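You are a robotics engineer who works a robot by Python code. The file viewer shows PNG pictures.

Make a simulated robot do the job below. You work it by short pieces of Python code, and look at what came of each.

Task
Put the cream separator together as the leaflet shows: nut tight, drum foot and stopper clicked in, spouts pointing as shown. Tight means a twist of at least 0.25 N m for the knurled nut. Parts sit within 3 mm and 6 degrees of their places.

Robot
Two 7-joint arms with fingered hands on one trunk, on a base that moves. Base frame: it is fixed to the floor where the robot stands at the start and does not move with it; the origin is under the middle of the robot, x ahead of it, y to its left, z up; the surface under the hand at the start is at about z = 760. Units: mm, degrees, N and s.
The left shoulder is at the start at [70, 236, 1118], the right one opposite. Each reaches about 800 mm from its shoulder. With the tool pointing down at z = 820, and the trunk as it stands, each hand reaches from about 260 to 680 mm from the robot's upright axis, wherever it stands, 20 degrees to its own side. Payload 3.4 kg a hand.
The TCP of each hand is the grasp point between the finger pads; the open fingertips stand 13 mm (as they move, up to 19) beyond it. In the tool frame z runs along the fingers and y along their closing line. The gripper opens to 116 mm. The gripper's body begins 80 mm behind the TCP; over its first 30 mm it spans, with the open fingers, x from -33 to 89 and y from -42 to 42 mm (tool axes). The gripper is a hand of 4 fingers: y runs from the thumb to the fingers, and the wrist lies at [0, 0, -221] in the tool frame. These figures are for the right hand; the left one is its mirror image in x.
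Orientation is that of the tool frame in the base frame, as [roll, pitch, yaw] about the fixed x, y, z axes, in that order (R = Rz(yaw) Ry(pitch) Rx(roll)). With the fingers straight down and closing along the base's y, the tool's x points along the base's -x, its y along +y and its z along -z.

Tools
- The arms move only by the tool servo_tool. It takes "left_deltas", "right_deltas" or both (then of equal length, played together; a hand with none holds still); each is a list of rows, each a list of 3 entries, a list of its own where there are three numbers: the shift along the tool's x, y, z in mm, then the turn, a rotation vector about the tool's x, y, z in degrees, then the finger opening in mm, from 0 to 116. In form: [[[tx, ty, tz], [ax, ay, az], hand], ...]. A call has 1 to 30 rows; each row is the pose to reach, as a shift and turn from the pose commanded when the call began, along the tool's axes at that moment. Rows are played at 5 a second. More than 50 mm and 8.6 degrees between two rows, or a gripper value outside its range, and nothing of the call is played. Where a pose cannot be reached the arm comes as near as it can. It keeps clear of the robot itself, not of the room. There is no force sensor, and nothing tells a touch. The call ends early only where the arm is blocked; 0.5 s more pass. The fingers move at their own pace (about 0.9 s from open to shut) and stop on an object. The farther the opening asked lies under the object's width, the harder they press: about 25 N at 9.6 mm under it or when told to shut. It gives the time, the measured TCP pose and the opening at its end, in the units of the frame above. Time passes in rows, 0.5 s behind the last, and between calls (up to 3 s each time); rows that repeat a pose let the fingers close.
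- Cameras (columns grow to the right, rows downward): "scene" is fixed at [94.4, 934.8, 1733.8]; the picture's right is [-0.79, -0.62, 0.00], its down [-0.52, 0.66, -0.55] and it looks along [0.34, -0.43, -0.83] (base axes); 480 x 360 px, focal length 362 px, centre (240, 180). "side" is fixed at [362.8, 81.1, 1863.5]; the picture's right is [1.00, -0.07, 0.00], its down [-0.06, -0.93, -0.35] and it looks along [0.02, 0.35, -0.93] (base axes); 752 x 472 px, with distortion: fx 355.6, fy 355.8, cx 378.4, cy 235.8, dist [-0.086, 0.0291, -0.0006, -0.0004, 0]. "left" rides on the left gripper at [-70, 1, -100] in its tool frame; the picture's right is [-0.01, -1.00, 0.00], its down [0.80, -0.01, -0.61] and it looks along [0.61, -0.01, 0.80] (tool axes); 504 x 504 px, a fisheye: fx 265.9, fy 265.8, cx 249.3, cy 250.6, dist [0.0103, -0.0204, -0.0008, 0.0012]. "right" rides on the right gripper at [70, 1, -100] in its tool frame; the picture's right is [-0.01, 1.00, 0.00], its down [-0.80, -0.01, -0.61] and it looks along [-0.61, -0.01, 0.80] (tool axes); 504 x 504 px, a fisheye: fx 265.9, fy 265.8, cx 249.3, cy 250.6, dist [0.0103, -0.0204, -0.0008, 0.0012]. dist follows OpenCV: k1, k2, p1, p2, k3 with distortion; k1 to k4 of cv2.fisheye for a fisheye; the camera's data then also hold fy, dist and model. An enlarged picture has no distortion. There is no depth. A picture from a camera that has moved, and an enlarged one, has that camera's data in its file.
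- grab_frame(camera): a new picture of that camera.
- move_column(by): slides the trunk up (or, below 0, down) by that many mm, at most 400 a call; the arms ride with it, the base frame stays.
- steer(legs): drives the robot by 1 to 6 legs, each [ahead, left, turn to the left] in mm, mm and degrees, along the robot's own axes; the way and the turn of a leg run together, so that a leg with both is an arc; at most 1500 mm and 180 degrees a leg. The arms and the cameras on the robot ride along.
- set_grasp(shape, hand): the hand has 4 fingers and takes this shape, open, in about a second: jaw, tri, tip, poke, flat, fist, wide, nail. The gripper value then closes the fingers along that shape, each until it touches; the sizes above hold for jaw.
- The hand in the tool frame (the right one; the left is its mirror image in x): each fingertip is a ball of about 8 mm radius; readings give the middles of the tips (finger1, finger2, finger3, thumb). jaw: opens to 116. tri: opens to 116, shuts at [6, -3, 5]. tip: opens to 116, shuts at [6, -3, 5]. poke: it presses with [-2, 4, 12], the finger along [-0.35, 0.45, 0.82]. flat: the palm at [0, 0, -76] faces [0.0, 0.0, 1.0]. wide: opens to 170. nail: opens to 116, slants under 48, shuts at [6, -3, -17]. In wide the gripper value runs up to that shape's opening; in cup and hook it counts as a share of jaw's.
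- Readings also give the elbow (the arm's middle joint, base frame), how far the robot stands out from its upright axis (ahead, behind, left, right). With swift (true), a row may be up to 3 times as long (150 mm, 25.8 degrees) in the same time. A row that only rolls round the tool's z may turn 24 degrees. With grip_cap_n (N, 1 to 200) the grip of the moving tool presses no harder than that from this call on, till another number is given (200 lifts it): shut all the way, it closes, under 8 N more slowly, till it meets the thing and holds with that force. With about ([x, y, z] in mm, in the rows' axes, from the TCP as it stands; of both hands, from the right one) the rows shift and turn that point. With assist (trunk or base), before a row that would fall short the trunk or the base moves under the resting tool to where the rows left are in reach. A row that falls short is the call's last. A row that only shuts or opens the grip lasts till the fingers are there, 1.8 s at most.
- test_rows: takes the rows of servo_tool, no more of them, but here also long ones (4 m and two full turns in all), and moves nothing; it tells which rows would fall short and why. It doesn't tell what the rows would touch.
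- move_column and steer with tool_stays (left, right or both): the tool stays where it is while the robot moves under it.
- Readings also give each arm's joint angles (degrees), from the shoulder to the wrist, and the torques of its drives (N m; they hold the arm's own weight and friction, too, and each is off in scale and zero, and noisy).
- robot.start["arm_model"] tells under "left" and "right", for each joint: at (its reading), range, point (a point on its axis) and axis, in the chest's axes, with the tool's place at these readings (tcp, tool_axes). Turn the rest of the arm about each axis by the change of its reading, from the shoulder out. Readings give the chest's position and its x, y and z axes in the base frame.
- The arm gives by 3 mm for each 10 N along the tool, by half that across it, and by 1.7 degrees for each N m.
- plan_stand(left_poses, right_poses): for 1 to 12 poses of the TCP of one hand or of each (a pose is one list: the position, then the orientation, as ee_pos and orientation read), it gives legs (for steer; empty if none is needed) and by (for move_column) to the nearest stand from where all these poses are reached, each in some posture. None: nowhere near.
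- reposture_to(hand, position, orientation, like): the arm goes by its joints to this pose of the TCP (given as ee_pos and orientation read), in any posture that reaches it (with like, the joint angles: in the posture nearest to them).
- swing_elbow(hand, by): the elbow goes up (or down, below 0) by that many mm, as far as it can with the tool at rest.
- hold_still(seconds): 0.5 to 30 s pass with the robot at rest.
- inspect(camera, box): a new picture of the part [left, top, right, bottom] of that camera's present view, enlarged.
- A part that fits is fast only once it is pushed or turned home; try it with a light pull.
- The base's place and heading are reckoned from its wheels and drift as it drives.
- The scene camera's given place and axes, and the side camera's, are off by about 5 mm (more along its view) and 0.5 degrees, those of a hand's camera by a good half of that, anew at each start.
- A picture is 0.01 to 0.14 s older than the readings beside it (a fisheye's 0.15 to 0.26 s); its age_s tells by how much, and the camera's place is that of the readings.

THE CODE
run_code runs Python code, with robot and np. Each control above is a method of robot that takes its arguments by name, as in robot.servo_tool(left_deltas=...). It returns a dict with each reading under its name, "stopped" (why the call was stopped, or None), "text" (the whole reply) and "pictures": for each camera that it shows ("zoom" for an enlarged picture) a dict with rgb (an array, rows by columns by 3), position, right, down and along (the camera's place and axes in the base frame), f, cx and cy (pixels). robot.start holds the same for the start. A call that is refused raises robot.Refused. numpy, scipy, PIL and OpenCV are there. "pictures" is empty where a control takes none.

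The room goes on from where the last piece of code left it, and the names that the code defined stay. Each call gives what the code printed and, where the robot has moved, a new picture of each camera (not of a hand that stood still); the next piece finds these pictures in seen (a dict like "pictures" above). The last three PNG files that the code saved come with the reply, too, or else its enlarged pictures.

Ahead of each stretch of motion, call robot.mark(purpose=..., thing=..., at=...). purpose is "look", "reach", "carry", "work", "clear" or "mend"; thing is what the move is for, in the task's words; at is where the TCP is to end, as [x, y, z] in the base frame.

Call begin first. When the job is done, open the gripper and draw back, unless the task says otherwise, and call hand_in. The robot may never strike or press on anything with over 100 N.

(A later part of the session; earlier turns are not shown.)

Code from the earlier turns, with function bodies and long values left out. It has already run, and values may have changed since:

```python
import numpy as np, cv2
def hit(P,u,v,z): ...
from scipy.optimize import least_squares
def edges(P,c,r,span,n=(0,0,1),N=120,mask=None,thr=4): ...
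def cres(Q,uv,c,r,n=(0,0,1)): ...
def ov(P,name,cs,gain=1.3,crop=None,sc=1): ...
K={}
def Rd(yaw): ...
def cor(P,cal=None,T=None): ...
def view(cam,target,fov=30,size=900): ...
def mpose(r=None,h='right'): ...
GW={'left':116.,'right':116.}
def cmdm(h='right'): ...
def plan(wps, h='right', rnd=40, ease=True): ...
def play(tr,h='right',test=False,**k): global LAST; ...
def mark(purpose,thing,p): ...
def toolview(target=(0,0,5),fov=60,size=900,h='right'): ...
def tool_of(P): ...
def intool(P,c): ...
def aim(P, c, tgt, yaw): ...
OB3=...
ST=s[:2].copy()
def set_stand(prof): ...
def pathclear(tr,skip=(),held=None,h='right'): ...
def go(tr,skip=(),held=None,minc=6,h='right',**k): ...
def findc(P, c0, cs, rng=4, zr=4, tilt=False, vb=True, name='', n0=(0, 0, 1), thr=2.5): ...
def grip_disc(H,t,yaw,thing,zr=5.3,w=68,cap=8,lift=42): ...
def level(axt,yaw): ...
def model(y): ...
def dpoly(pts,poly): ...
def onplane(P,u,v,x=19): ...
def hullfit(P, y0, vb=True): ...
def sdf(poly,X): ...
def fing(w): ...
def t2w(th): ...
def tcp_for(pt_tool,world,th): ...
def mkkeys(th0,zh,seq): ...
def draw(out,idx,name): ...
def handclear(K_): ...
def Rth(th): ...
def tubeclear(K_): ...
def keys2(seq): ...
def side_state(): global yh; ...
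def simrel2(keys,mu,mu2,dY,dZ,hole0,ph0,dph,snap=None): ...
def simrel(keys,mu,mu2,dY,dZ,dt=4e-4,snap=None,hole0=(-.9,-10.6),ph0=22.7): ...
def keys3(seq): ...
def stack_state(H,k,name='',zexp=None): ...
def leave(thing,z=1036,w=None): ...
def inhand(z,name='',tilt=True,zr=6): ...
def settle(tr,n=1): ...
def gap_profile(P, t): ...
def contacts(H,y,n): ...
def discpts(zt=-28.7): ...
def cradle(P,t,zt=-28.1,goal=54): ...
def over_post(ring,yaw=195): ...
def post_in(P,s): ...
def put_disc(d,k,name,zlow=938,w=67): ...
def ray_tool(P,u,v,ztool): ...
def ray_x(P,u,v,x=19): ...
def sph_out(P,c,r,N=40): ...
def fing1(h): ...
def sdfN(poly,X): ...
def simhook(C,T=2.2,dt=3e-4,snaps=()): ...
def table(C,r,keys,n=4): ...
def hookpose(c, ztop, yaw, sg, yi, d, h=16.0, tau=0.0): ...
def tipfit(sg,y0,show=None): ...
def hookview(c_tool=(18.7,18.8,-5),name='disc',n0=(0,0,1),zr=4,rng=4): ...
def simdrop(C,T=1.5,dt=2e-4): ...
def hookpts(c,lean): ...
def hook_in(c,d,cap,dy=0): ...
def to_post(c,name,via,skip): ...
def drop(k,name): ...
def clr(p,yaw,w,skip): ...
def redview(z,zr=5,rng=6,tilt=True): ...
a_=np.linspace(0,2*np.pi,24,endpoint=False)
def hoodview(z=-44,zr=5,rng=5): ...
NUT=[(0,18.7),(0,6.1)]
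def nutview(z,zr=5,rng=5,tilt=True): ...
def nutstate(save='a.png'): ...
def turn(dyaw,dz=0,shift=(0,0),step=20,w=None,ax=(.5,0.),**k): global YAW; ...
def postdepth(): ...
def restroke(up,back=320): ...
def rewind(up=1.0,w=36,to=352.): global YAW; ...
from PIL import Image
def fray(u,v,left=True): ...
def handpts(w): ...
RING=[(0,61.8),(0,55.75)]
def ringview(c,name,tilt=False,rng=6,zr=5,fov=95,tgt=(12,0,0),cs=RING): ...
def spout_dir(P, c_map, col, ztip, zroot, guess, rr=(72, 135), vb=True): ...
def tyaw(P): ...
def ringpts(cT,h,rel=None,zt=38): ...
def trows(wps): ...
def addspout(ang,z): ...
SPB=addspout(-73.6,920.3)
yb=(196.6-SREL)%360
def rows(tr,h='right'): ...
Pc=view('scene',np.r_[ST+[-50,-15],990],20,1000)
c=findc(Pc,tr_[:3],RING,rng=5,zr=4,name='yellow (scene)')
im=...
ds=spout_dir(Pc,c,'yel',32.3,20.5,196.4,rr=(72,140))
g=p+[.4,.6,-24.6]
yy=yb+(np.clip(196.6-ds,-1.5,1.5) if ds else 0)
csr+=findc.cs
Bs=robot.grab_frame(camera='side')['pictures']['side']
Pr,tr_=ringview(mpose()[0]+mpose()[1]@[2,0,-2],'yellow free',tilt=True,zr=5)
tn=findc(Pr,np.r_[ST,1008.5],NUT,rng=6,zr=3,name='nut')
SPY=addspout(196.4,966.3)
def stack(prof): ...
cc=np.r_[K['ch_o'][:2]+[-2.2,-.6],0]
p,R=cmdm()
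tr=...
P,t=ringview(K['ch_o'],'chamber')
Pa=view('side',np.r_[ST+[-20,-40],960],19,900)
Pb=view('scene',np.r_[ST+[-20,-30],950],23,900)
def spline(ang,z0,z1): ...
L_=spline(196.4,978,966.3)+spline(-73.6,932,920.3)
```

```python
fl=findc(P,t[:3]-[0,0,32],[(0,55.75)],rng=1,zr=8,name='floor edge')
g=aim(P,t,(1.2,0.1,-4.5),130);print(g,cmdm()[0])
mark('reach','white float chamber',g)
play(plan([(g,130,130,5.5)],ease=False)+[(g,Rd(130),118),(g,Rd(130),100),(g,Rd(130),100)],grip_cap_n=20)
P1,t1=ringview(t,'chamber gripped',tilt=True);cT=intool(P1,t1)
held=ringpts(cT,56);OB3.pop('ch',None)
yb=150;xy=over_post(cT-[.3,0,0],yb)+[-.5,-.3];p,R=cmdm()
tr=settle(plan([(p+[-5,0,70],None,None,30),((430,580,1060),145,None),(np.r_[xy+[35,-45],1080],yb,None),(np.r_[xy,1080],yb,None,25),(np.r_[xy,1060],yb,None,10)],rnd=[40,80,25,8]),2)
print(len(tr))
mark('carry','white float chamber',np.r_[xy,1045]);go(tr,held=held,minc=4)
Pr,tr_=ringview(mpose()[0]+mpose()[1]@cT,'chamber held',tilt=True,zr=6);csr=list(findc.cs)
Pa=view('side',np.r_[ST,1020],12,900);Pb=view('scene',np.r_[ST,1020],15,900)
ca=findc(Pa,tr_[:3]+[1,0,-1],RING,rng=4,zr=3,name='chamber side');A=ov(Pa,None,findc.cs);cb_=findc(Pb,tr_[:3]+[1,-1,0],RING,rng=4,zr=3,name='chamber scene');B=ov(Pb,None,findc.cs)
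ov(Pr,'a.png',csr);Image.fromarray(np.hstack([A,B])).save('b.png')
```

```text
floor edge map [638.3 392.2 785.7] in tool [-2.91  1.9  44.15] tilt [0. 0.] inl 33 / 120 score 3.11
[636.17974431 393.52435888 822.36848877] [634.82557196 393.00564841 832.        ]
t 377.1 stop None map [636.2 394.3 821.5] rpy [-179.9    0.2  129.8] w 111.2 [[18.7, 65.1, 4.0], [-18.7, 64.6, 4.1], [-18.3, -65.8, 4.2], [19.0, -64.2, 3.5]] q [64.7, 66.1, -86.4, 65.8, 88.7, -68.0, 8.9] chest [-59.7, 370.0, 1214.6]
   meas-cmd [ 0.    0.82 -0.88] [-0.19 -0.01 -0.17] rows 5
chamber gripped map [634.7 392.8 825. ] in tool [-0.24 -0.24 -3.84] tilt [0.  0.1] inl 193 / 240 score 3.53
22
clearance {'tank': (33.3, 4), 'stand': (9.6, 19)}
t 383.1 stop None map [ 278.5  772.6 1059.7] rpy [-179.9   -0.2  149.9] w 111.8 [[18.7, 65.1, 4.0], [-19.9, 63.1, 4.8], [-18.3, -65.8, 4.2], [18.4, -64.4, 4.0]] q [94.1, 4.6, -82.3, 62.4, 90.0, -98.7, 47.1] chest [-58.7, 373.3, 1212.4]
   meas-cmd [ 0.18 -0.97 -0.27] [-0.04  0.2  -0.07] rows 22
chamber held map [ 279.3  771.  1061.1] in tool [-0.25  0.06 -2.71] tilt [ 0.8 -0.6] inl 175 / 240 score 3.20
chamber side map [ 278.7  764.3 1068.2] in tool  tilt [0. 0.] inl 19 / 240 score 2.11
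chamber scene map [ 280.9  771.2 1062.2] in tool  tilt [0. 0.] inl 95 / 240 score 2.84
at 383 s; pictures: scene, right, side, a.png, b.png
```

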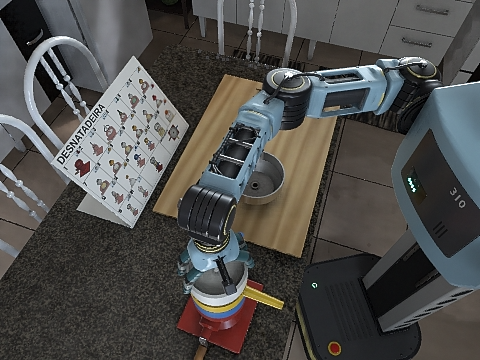

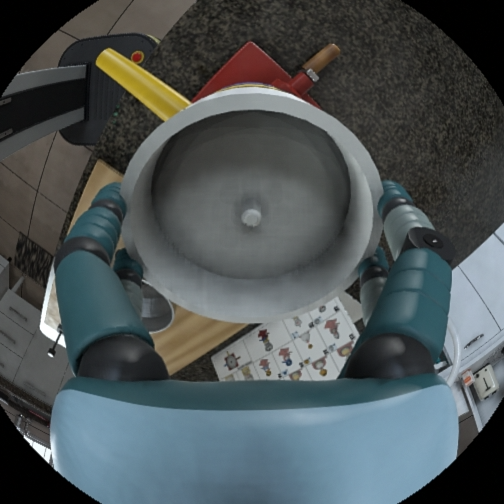

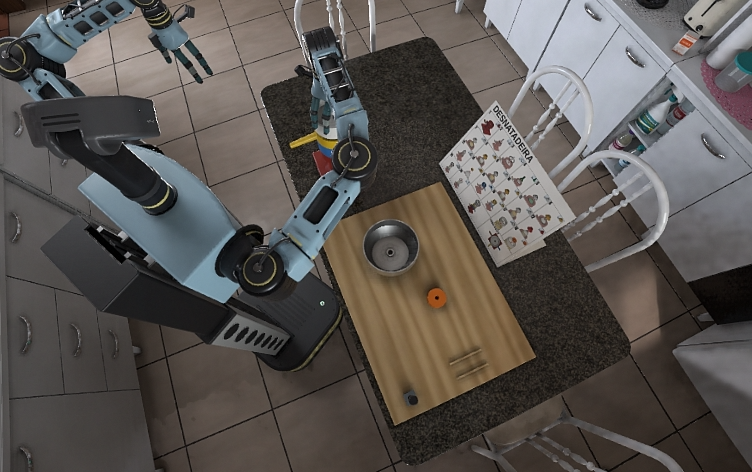

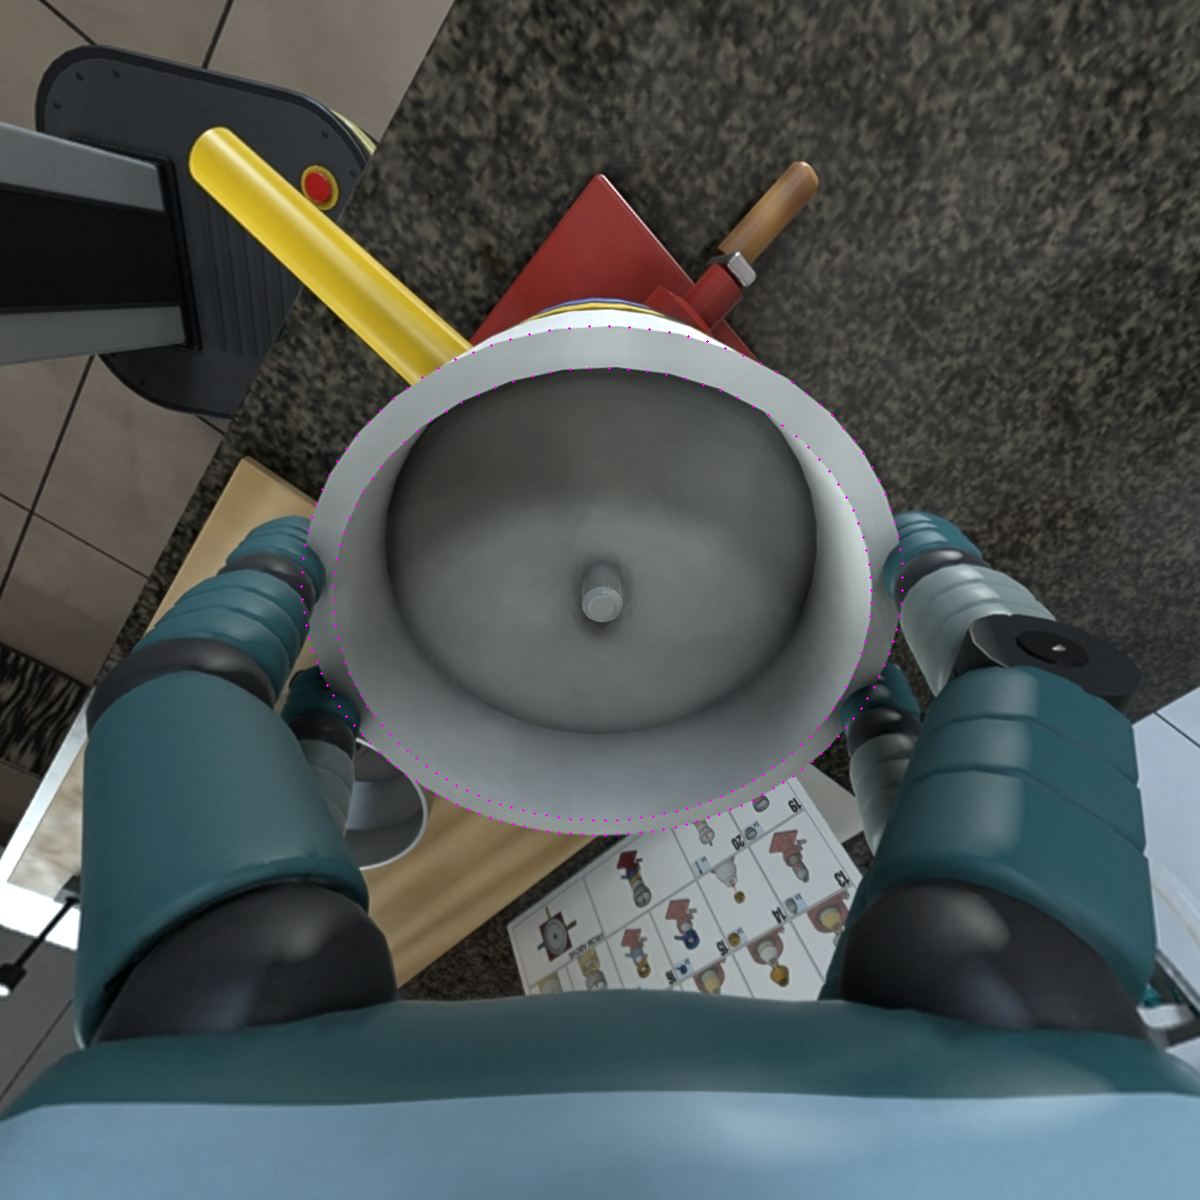

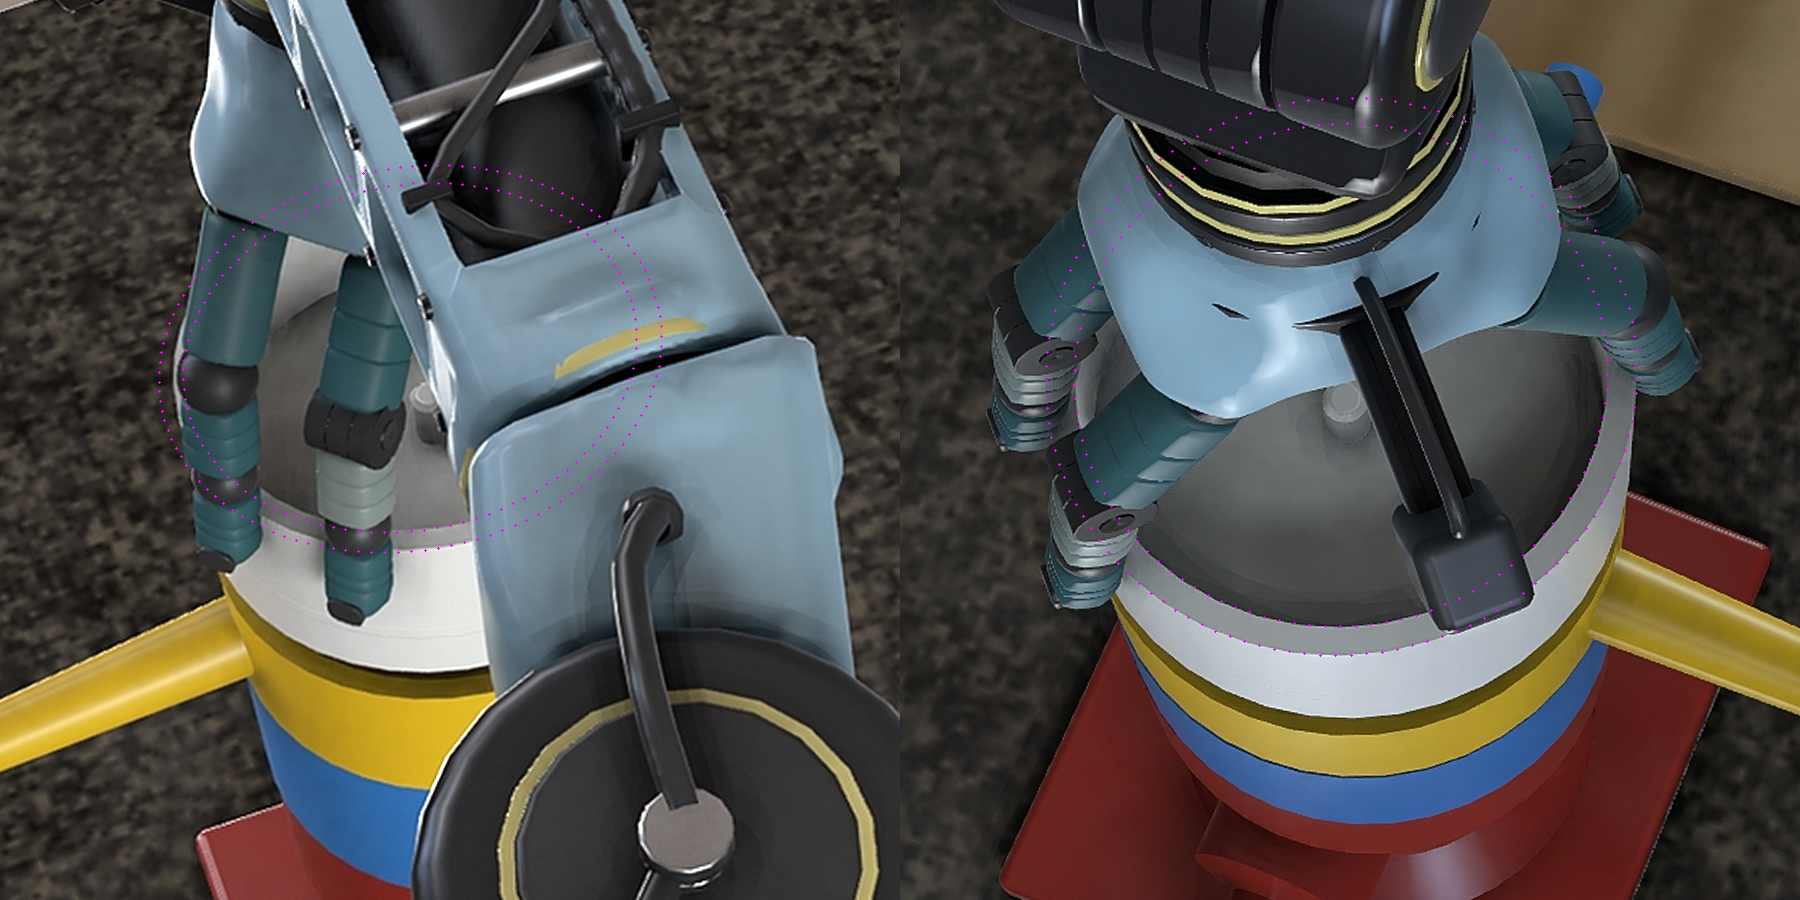

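```python
p,R=cmdm();g=p+[0,.8,-15];mark('carry','white float chamber',g)
play(settle(plan([(p+[0,.8,-4],None,None,4),(g,None,None,3.7)],rnd=2,ease=False),2))
Pr,tr_=ringview(mpose()[0]+mpose()[1]@[0,0,-2.7],'chamber held',tilt=True,zr=6);csr=list(findc.cs)
Pa=view('side',np.r_[ST,1020],12,900);Pb=view('scene',np.r_[ST,1020],15,900)
cb_=findc(Pb,np.r_[ST,1048],RING,rng=4,zr=4,name='chamber scene');B=ov(Pb,None,findc.cs)
ov(Pr,'a.png',csr);Image.fromarray(np.hstack([Pa['rgb'],B])).save('b.png')
```

```text
t 384.8 stop None map [ 278.6  773.7 1047.2] rpy [-1.798e+02 -1.000e-01  1.499e+02] w 111.5 [[18.7, 65.1, 4.0], [-19.9, 63.1, 4.8], [-18.3, -65.8, 4.2], [19.2, -63.6, 4.2]] q [92.8, 4.3, -82.9, 62.2, 89.1, -97.6, 47.1] chest [-59.2, 373.0, 1212.4]
   meas-cmd [ 0.29 -0.68  2.23] [-0.17  0.17 -0.07] rows 6
chamber held map [ 277.5  773.5 1048.5] in tool [-0.24  0.03 -2.86] tilt [0.1 0. ] inl 168 / 240 score 3.20
chamber scene map [ 279.8  772.4 1048.4] in tool  tilt [0. 0.] inl 89 / 240 score 2.81
at 385 s; pictures: scene, right, side, a.png, b.png
```

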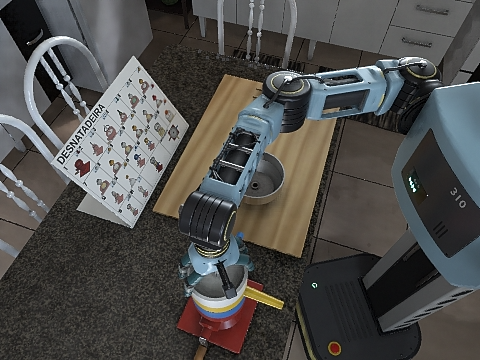

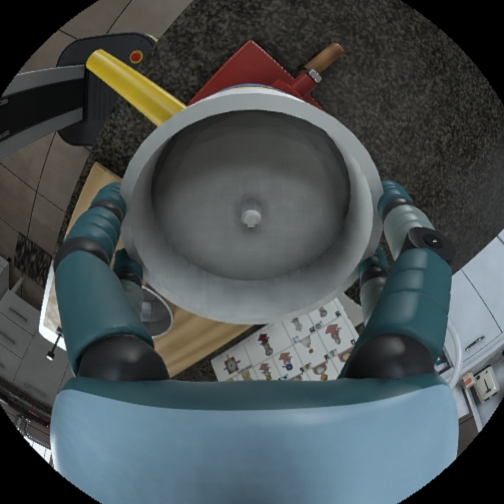

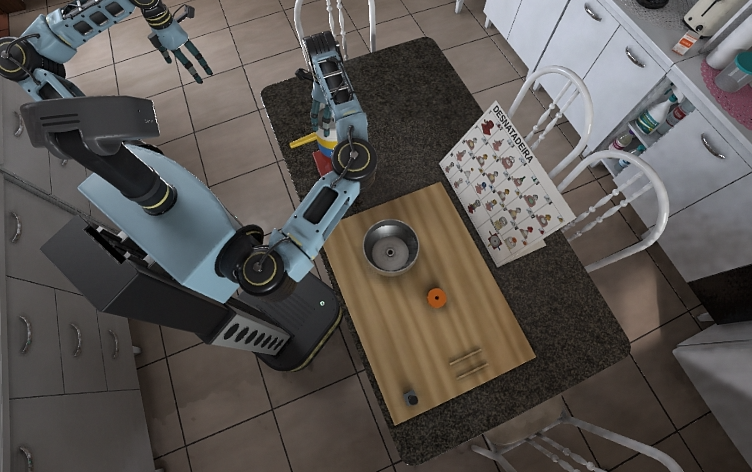

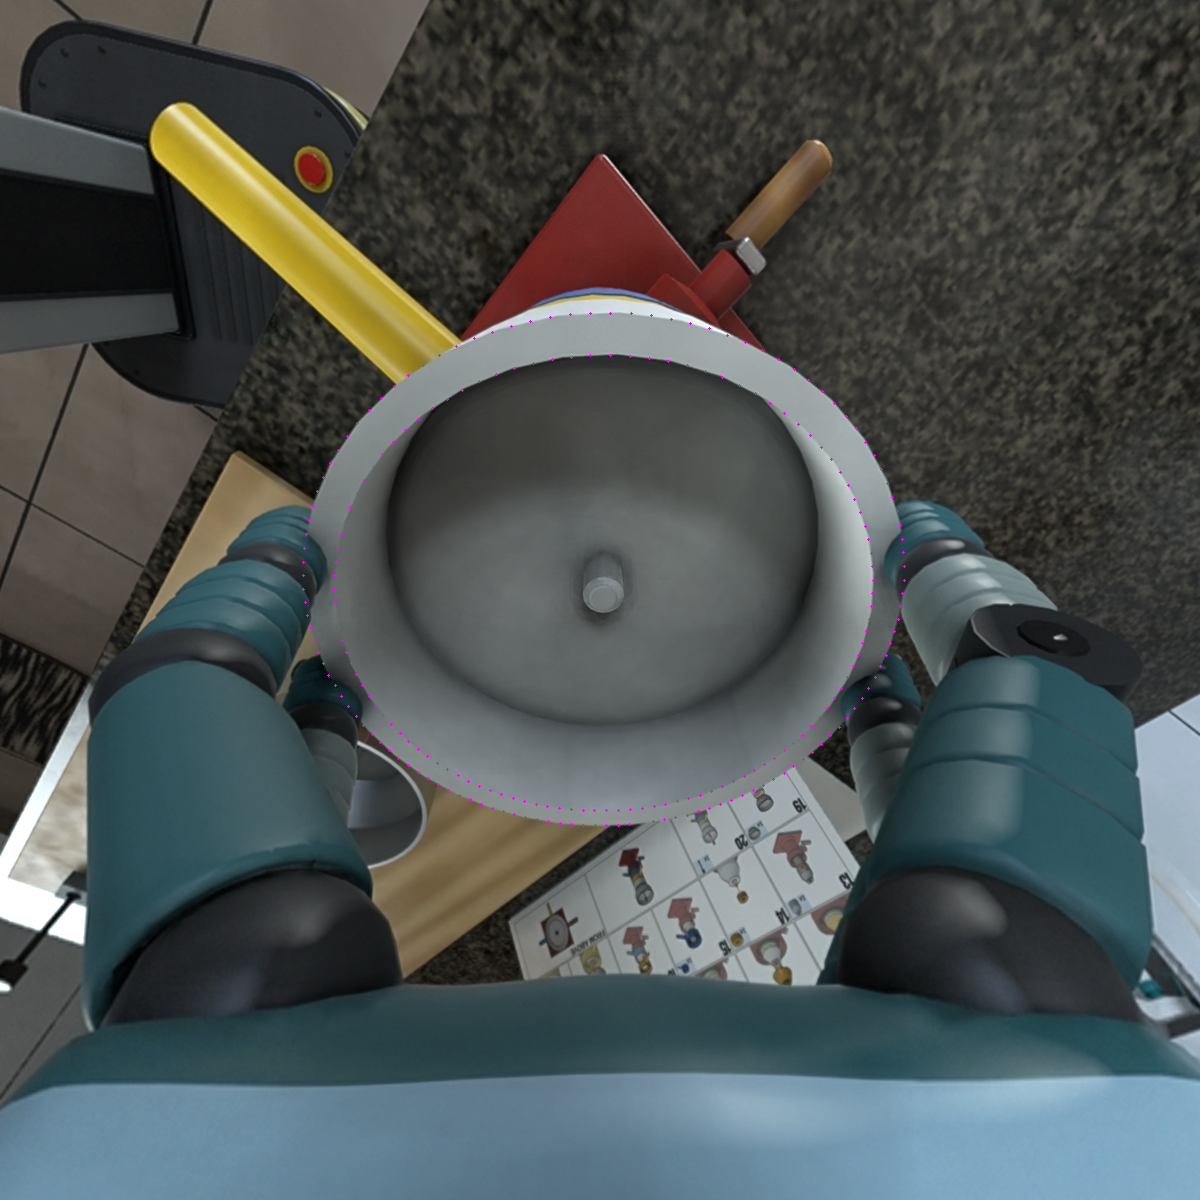

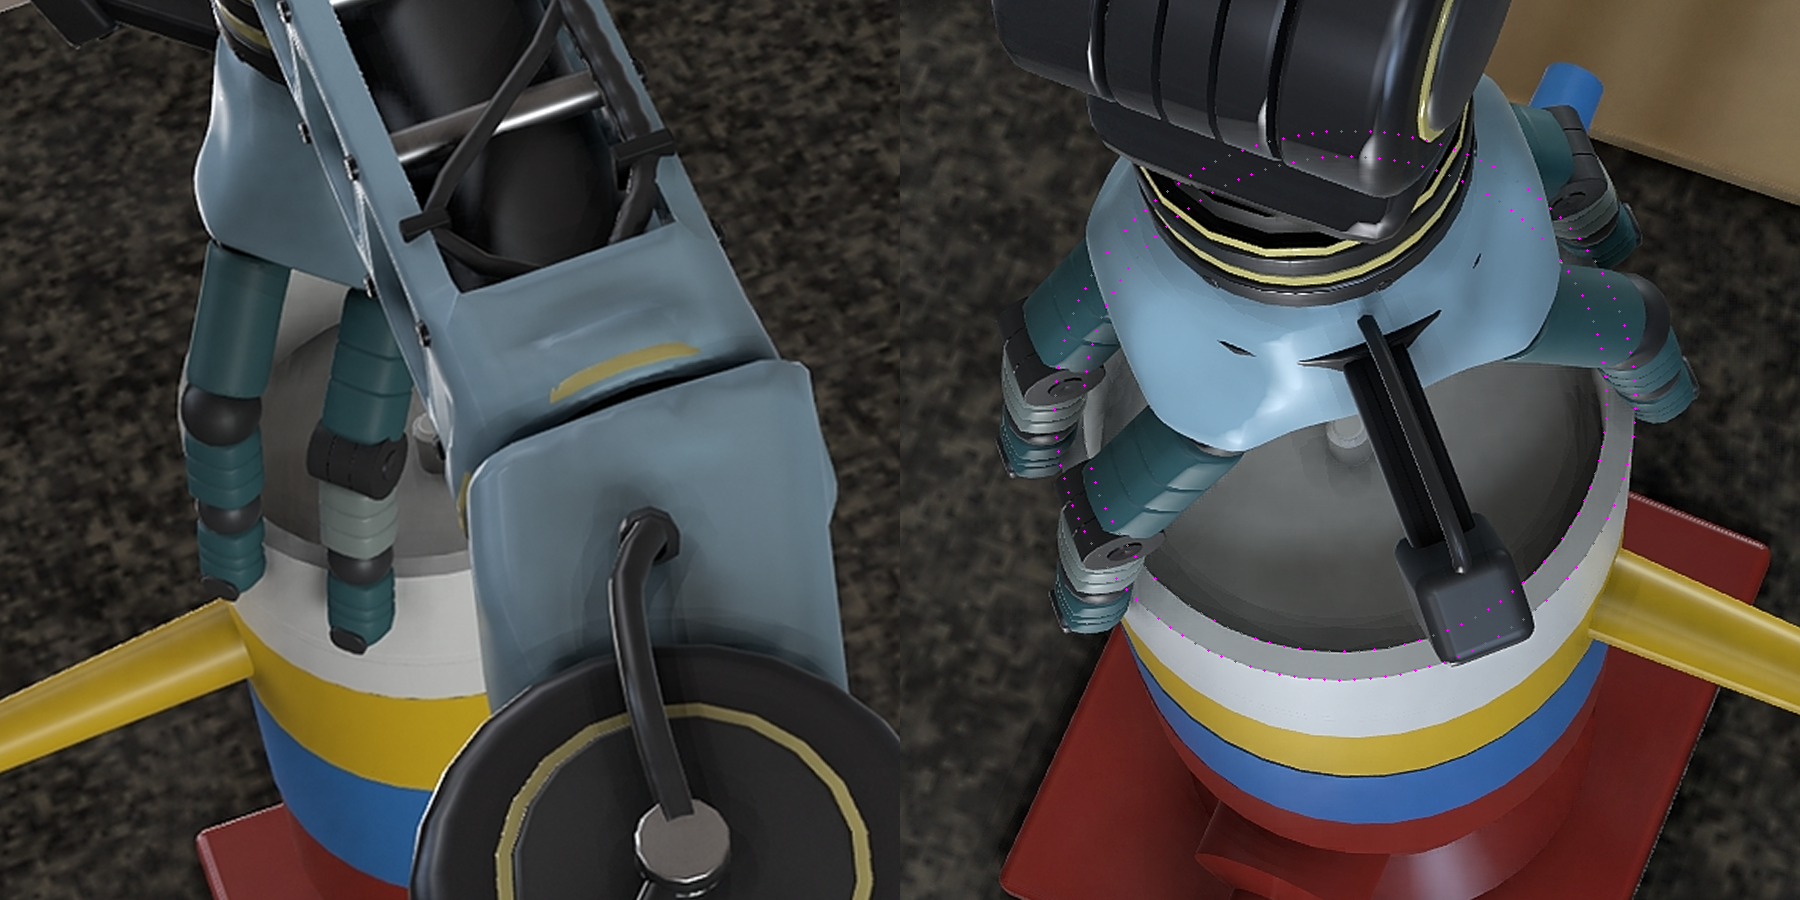

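```python
p,R=cmdm();mark('clear','white float chamber',p+[0,0,40])
play([(p+[0,0,1],R,126),(p+[0,0,2.5],R,140)])
Pr,tr_=ringview(mpose()[0]+mpose()[1]@[0,0,-2.7],'chamber free',tilt=True,zr=5)
Z=toolview((0,0,20),22,900);c=intool(Pr,tr_);pz,Rz=tool_of(Z)
cs=[np.r_[pz+Rz@(c+[0,0,d]),r] for d,r in((18,3.9),(19.2,5),(34,5))]
a=ov(Z,None,cs,gain=1.5)
b=ov(Pr,None,[np.r_[tr_[:3]-[0,0,34],55.75]])
Image.fromarray(np.hstack([a,cv2.resize(b,(900,900),interpolation=cv2.INTER_AREA)])).save('a.png')
```

```text
t 386.2 stop None map [ 278.9  773.4 1047.7] rpy [-179.9   -0.2  149.9] w 139.8 [[19.6, 77.6, -3.3], [-19.8, 78.2, -1.7], [-19.2, -77.7, -1.3], [18.9, -77.8, -3.6]] q [92.8, 4.5, -82.7, 62.6, 89.1, -97.6, 47.2] chest [-59.0, 373.1, 1212.4]
   meas-cmd [ 0.59 -0.98  0.23] [-0.04  0.2  -0.07] rows 2
chamber free map [ 277.6  773.1 1048.8] in tool [ 0.21 -0.07 -2.96] tilt [0.1 0. ] inl 186 / 240 score 3.26
at 386 s; pictures: scene, right, side, a.png
```

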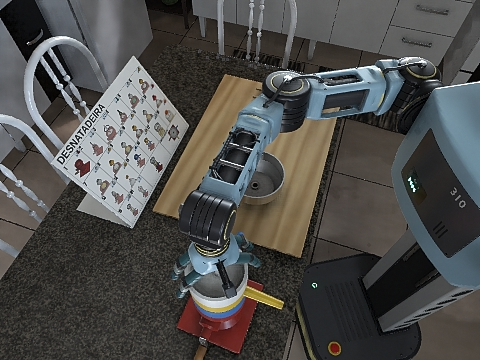

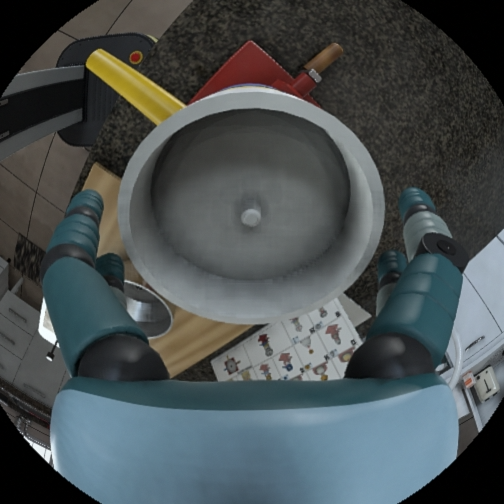

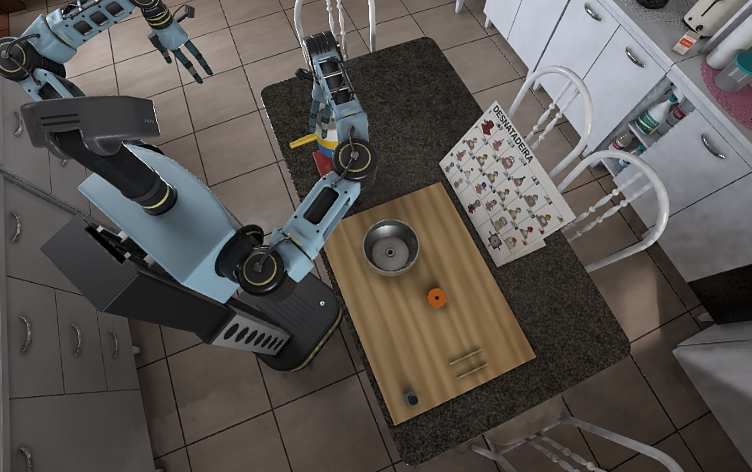

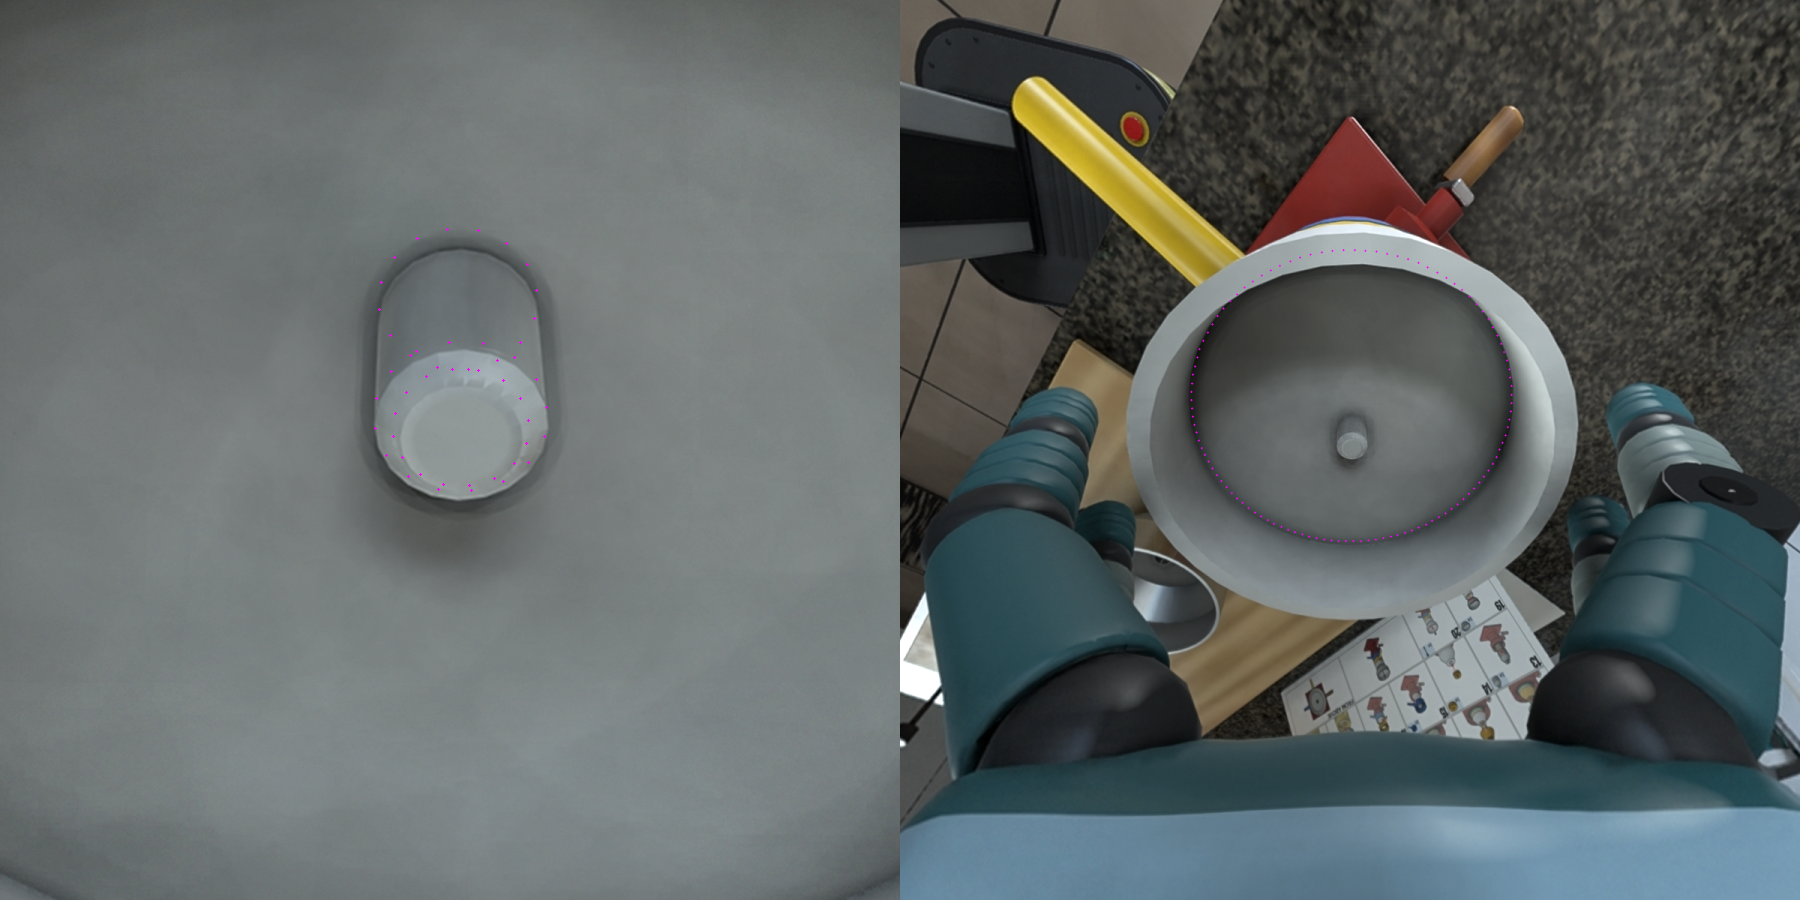

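```python
STK=[(62,930),(62,1048.7),(55.7,1048.7),(55.7,1016.7),(5,1016.7),(5,1032.7),(.1,1032.7)]
stack(STK)
cf=np.r_[K['float_o'][:2]+[-2.2,-.6],0];p,R=cmdm()
tr=settle(plan([(p+[0,0,35],None,140,22),((400,600,1075),150,110),(cf+[-25,45,900],150,66),(cf+[0,0,840],150,62,35),(cf+[0,0,797],150,62,20)],rnd=[25,80,35,15]),2)
mark('reach','orange float',cf+[0,0,788]);go(tr,minc=5)
FLO=[(0,27.7),(0,6.7)]
P,t=ringview(K['float_o'],'float',fov=55,tgt=(0,0,8),cs=FLO);ov(P,'a.png',findc.cs)
```

```text
clearance {'stand': (10.8, 0), 'float': (6.4, 19)}
t 391.5 stop None map [551.7 276.6 799.5] rpy [-179.9   -0.3  149.9] w 62.7 [[18.6, 38.4, 5.0], [-19.4, 39.6, 4.5], [-19.3, -39.2, 5.2], [19.0, -39.0, 5.1]] q [59.7, 91.5, -96.4, 95.3, 87.3, -53.4, -6.3] chest [-60.0, 369.1, 1214.0]
   meas-cmd [1.57 0.89 2.46] [ 0.01  0.29 -0.07] rows 22
float map [549.5 277.3 787.9] in tool [1.1  1.55 7.59] tilt [0. 0.] inl 154 / 240 score 3.44
at 392 s; pictures: scene, right, side, a.png
```

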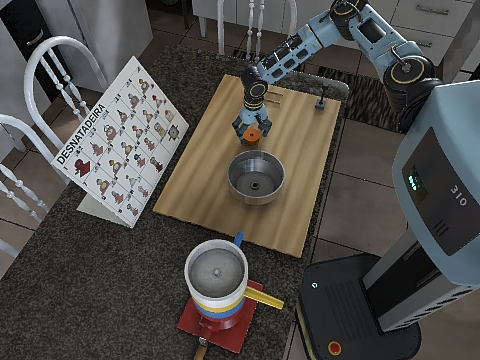

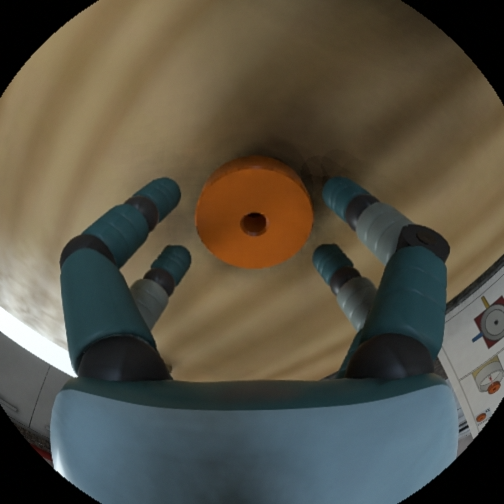

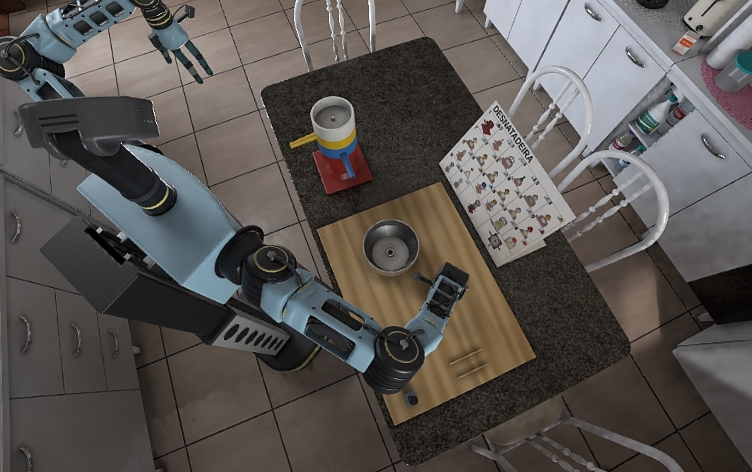

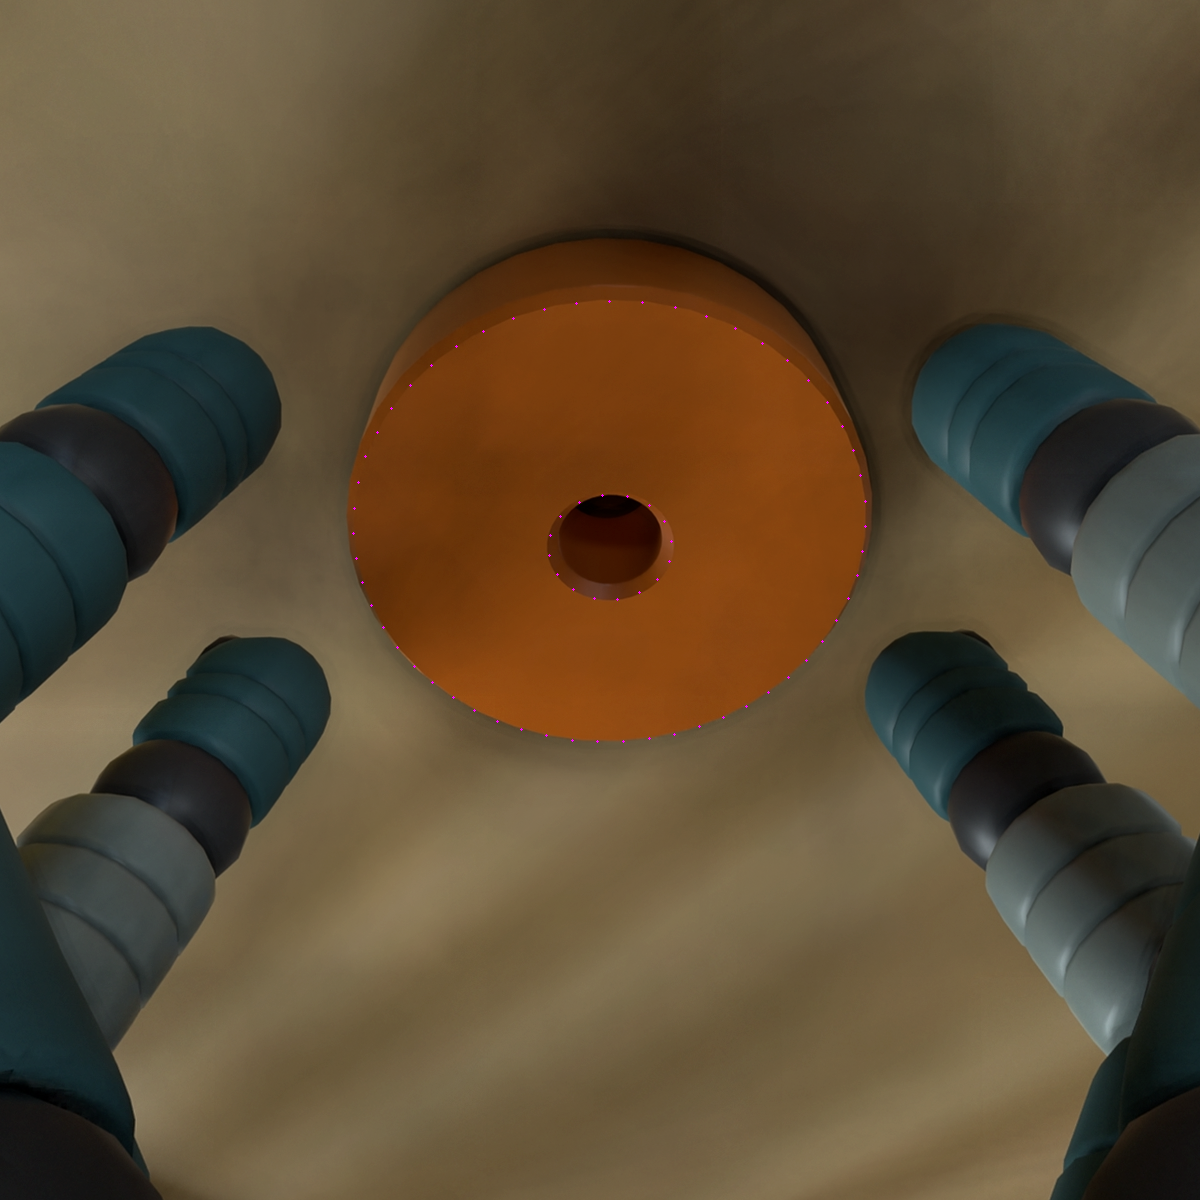

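```python
g=aim(P,t,(.8,0.1,-.5),150);print(g,cmdm()[0])
mark('reach','orange float',g)
play(plan([(g,150,55,4.5)],ease=False)+[(g,Rd(150),44),(g,Rd(150),36),(g,Rd(150),36)],grip_cap_n=5)
P1,t1=ringview(t,'float gripped',fov=55,tgt=(0,0,8),cs=FLO,tilt=True,rng=4,zr=4);cT=intool(P1,t1);ov(P1,'a.png',findc.cs)
held=np.vstack([np.c_[cT[0]+r*np.cos(a_),cT[1]+r*np.sin(a_),np.full(24,cT[2]+z)] for r,z in((29,0),(29,18))]);OB3.pop('float',None)
CH=np.array([278.1,773.6])
yb=160;xy=CH-(Rd(yb)@np.r_[cT[:2],0])[:2];p,R=cmdm();GWs=GW['right']
tr=settle(plan([(p+[0,0,70],None,None,30),((420,560,1065),158,None),(np.r_[xy+[35,-50],1086],yb,None),(np.r_[xy,1086],yb,None,25),(np.r_[xy,1058],yb,None,12)],rnd=[40,80,25,8]),2)
print(len(tr),pathclear(tr,held=held));play(tr,test=True)
```

```text
[550.57617324 277.08873404 788.91987582] [550.14880071 275.66690665 797.        ]
t 393.4 stop None map [552.1 277.6 787.6] rpy [-179.9   -0.3  149.9] w 41.1 [[19.1, 26.4, 5.2], [-18.5, 27.8, 5.2], [-18.9, -28.0, 4.2], [19.0, -30.3, 4.1]] q [59.0, 90.2, -96.9, 93.9, 87.4, -52.1, -6.4] chest [-60.0, 369.1, 1214.0]
   meas-cmd [ 1.56  0.55 -1.36] [ 0.01  0.29 -0.07] rows 5
float gripped map [549.8 277.4 790.1] in tool [ 1.65  0.01 -2.73] tilt [ 2.  -0.6] inl 173 / 240 score 3.21
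24 {'stand': (14.0, 21)}
24 rows: every row is in reach
right fingertips at the last pose, as now bent (base frame): [[265.0, 812.0, 1053.0], [301.0, 800.0, 1053.0], [282.0, 748.0, 1054.0], [246.0, 759.0, 1054.0]]
at 393 s; pictures: scene, right, side, a.png
```

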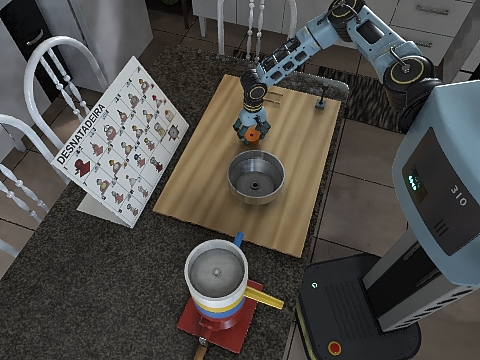

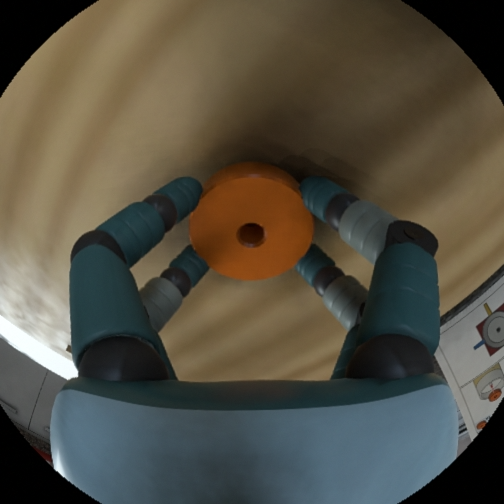

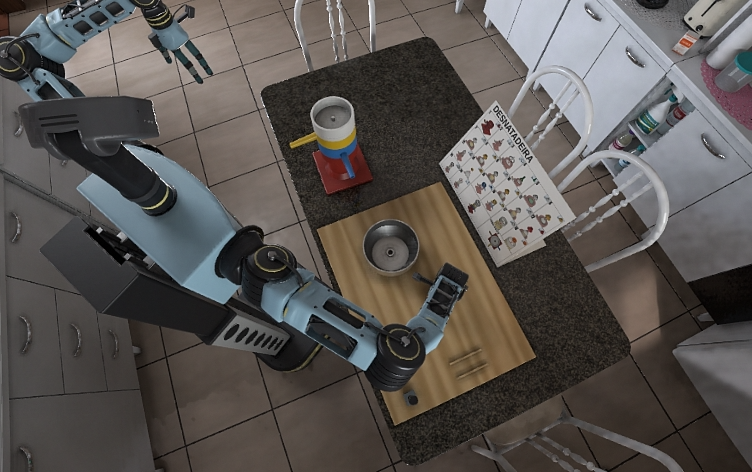

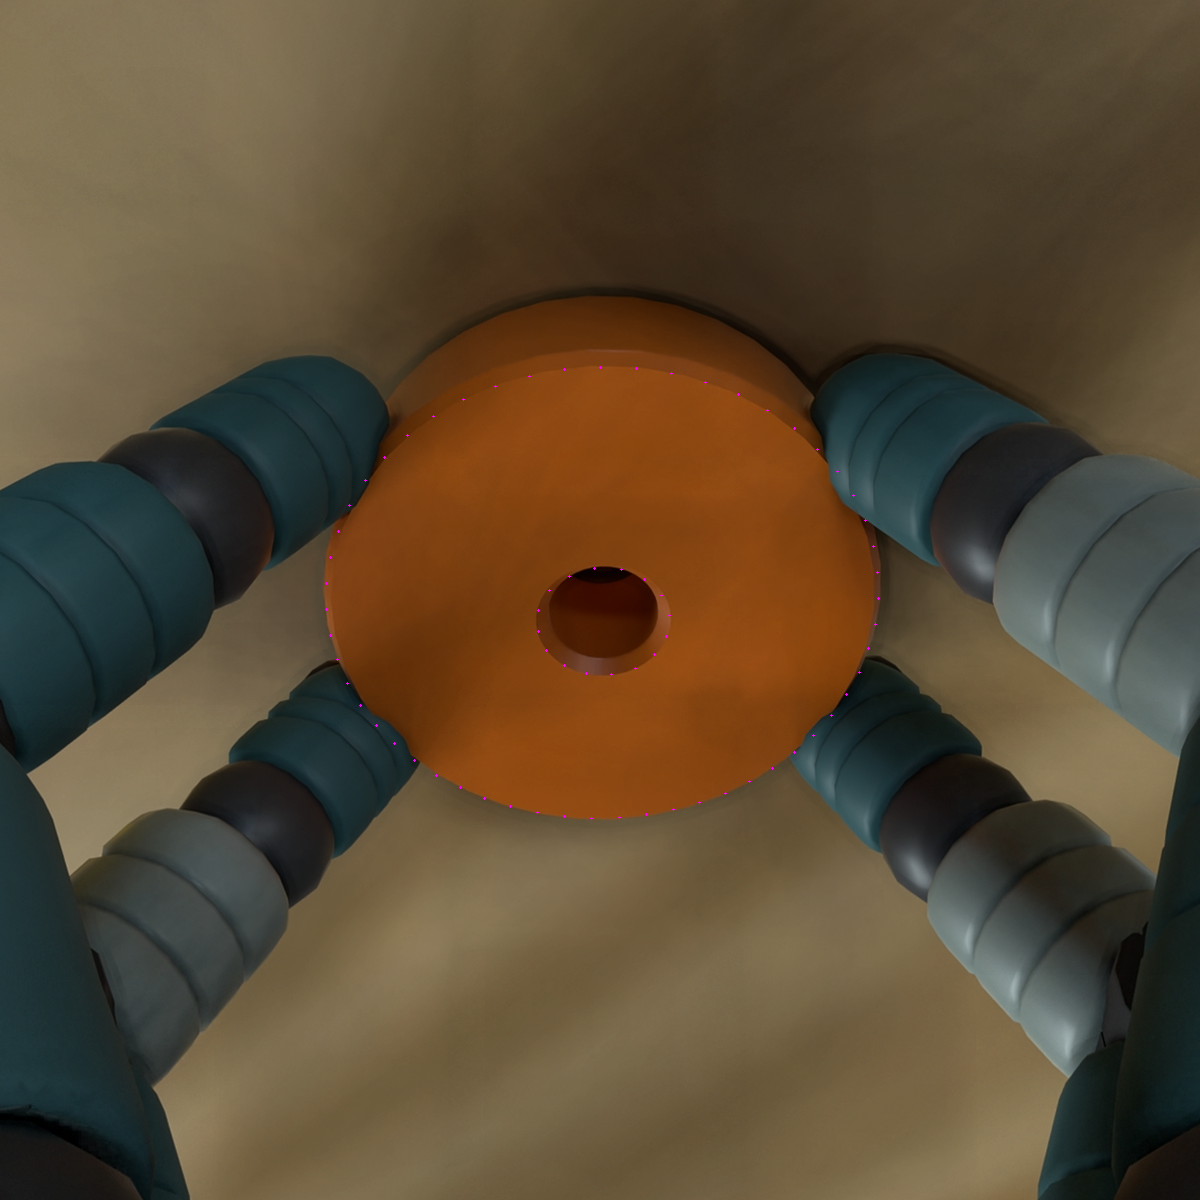

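```python
for PP,c0 in((P,t),(P1,t1)):
    for r in(27.7,28.,28.5):
        y=findc(PP,c0,[(0,r)],rng=3,zr=4,name='r=%.1f'%r)
    print('tool z',tool_of(PP)[0].round(1))
    for r in(6.7,7.): y=findc(PP,c0,[(0,r)],rng=3,zr=4,name='hole r=%.1f'%r)
    # concentric constraint: free radii
    e1=edges(PP,c0[:3],27.7,.8,np.r_[c0[3:5],1]);e2=edges(PP,c0[:3],6.7,.8,np.r_[c0[3:5],1]);Q=cor(PP)
    s=least_squares(lambda w:np.r_[cres(Q,e1,np.r_[w[:2],787.],w[2]),cres(Q,e2,np.r_[w[:2],787.],w[3])],np.r_[c0[:2],28,7],loss='cauchy',f_scale=.1);print('z=787:',s.x.round(2),intool(PP,np.r_[s.x[:2],787]).round(2),(np.abs(s.fun)<.15).sum())
Pf=view('side',K['stop_o'][:3]-[0,0,50],9,900);Pg=view('scene',K['stop_o'][:3]-[0,0,50],7,900)
Image.fromarray(np.clip(np.hstack([Pf['rgb'],Pg['rgb']])*1.6,0,255).astype(np.uint8)).save('a.png')
Pf=view('side',K['tank_o'][:3]-[0,0,40],12,900);Pg=view('scene',K['tank_o'][:3]-[0,0,40],12,900)
Image.fromarray(np.clip(np.hstack([Pf['rgb'],Pg['rgb']])*1.3,0,255).astype(np.uint8)).save('b.png')
```

```text
r=27.7 map [547.5 278.4 790.2] in tool [3.43 1.5  5.38] tilt [0. 0.] inl 97 / 120 score 3.51
r=28.0 map [550.1 277.  786.5] in tool [0.4  1.6  8.97] tilt [0. 0.] inl 97 / 120 score 3.49
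r=28.5 map [549.1 277.6 787.1] in tool [1.59 1.58 8.41] tilt [0. 0.] inl 95 / 120 score 3.55
tool z [549.7 275.4 795.5]
hole r=6.7 map [549.5 277.3 788.2] in tool [1.12 1.55 7.36] tilt [0. 0.] inl 84 / 120 score 3.68
hole r=7.0 map [552.1 276.  783.4] in tool [-1.82  1.69 12.09] tilt [0. 0.] inl 83 / 120 score 3.68
z=787: [549.91 277.15  27.88   6.95] [0.66 1.59 8.52] 157
r=27.7 map [548.6 278.1 790.6] in tool [ 3.08 -0.03 -3.18] tilt [0. 0.] inl 84 / 120 score 3.44
r=28.0 map [549.2 277.8 789.5] in tool [ 2.39 -0.02 -2.15] tilt [0. 0.] inl 84 / 120 score 3.45
r=28.5 map [550.2 277.2 787.8] in tool [ 1.23  0.01 -0.41] tilt [0. 0.] inl 83 / 120 score 3.36
tool z [551.2 276.6 787.4]
hole r=6.7 map [550.4 277.1 789.1] in tool [ 1.01  0.   -1.77] tilt [0. 0.] inl 87 / 120 score 3.70
hole r=7.0 map [552.9 275.7 784.9] in tool [-1.89  0.07  2.51] tilt [0. 0.] inl 84 / 120 score 3.69
z=787: [551.43 276.53  28.04   7.02] [-0.19  0.05  0.37] 141
at 393 s; pictures: a.png, b.png
```

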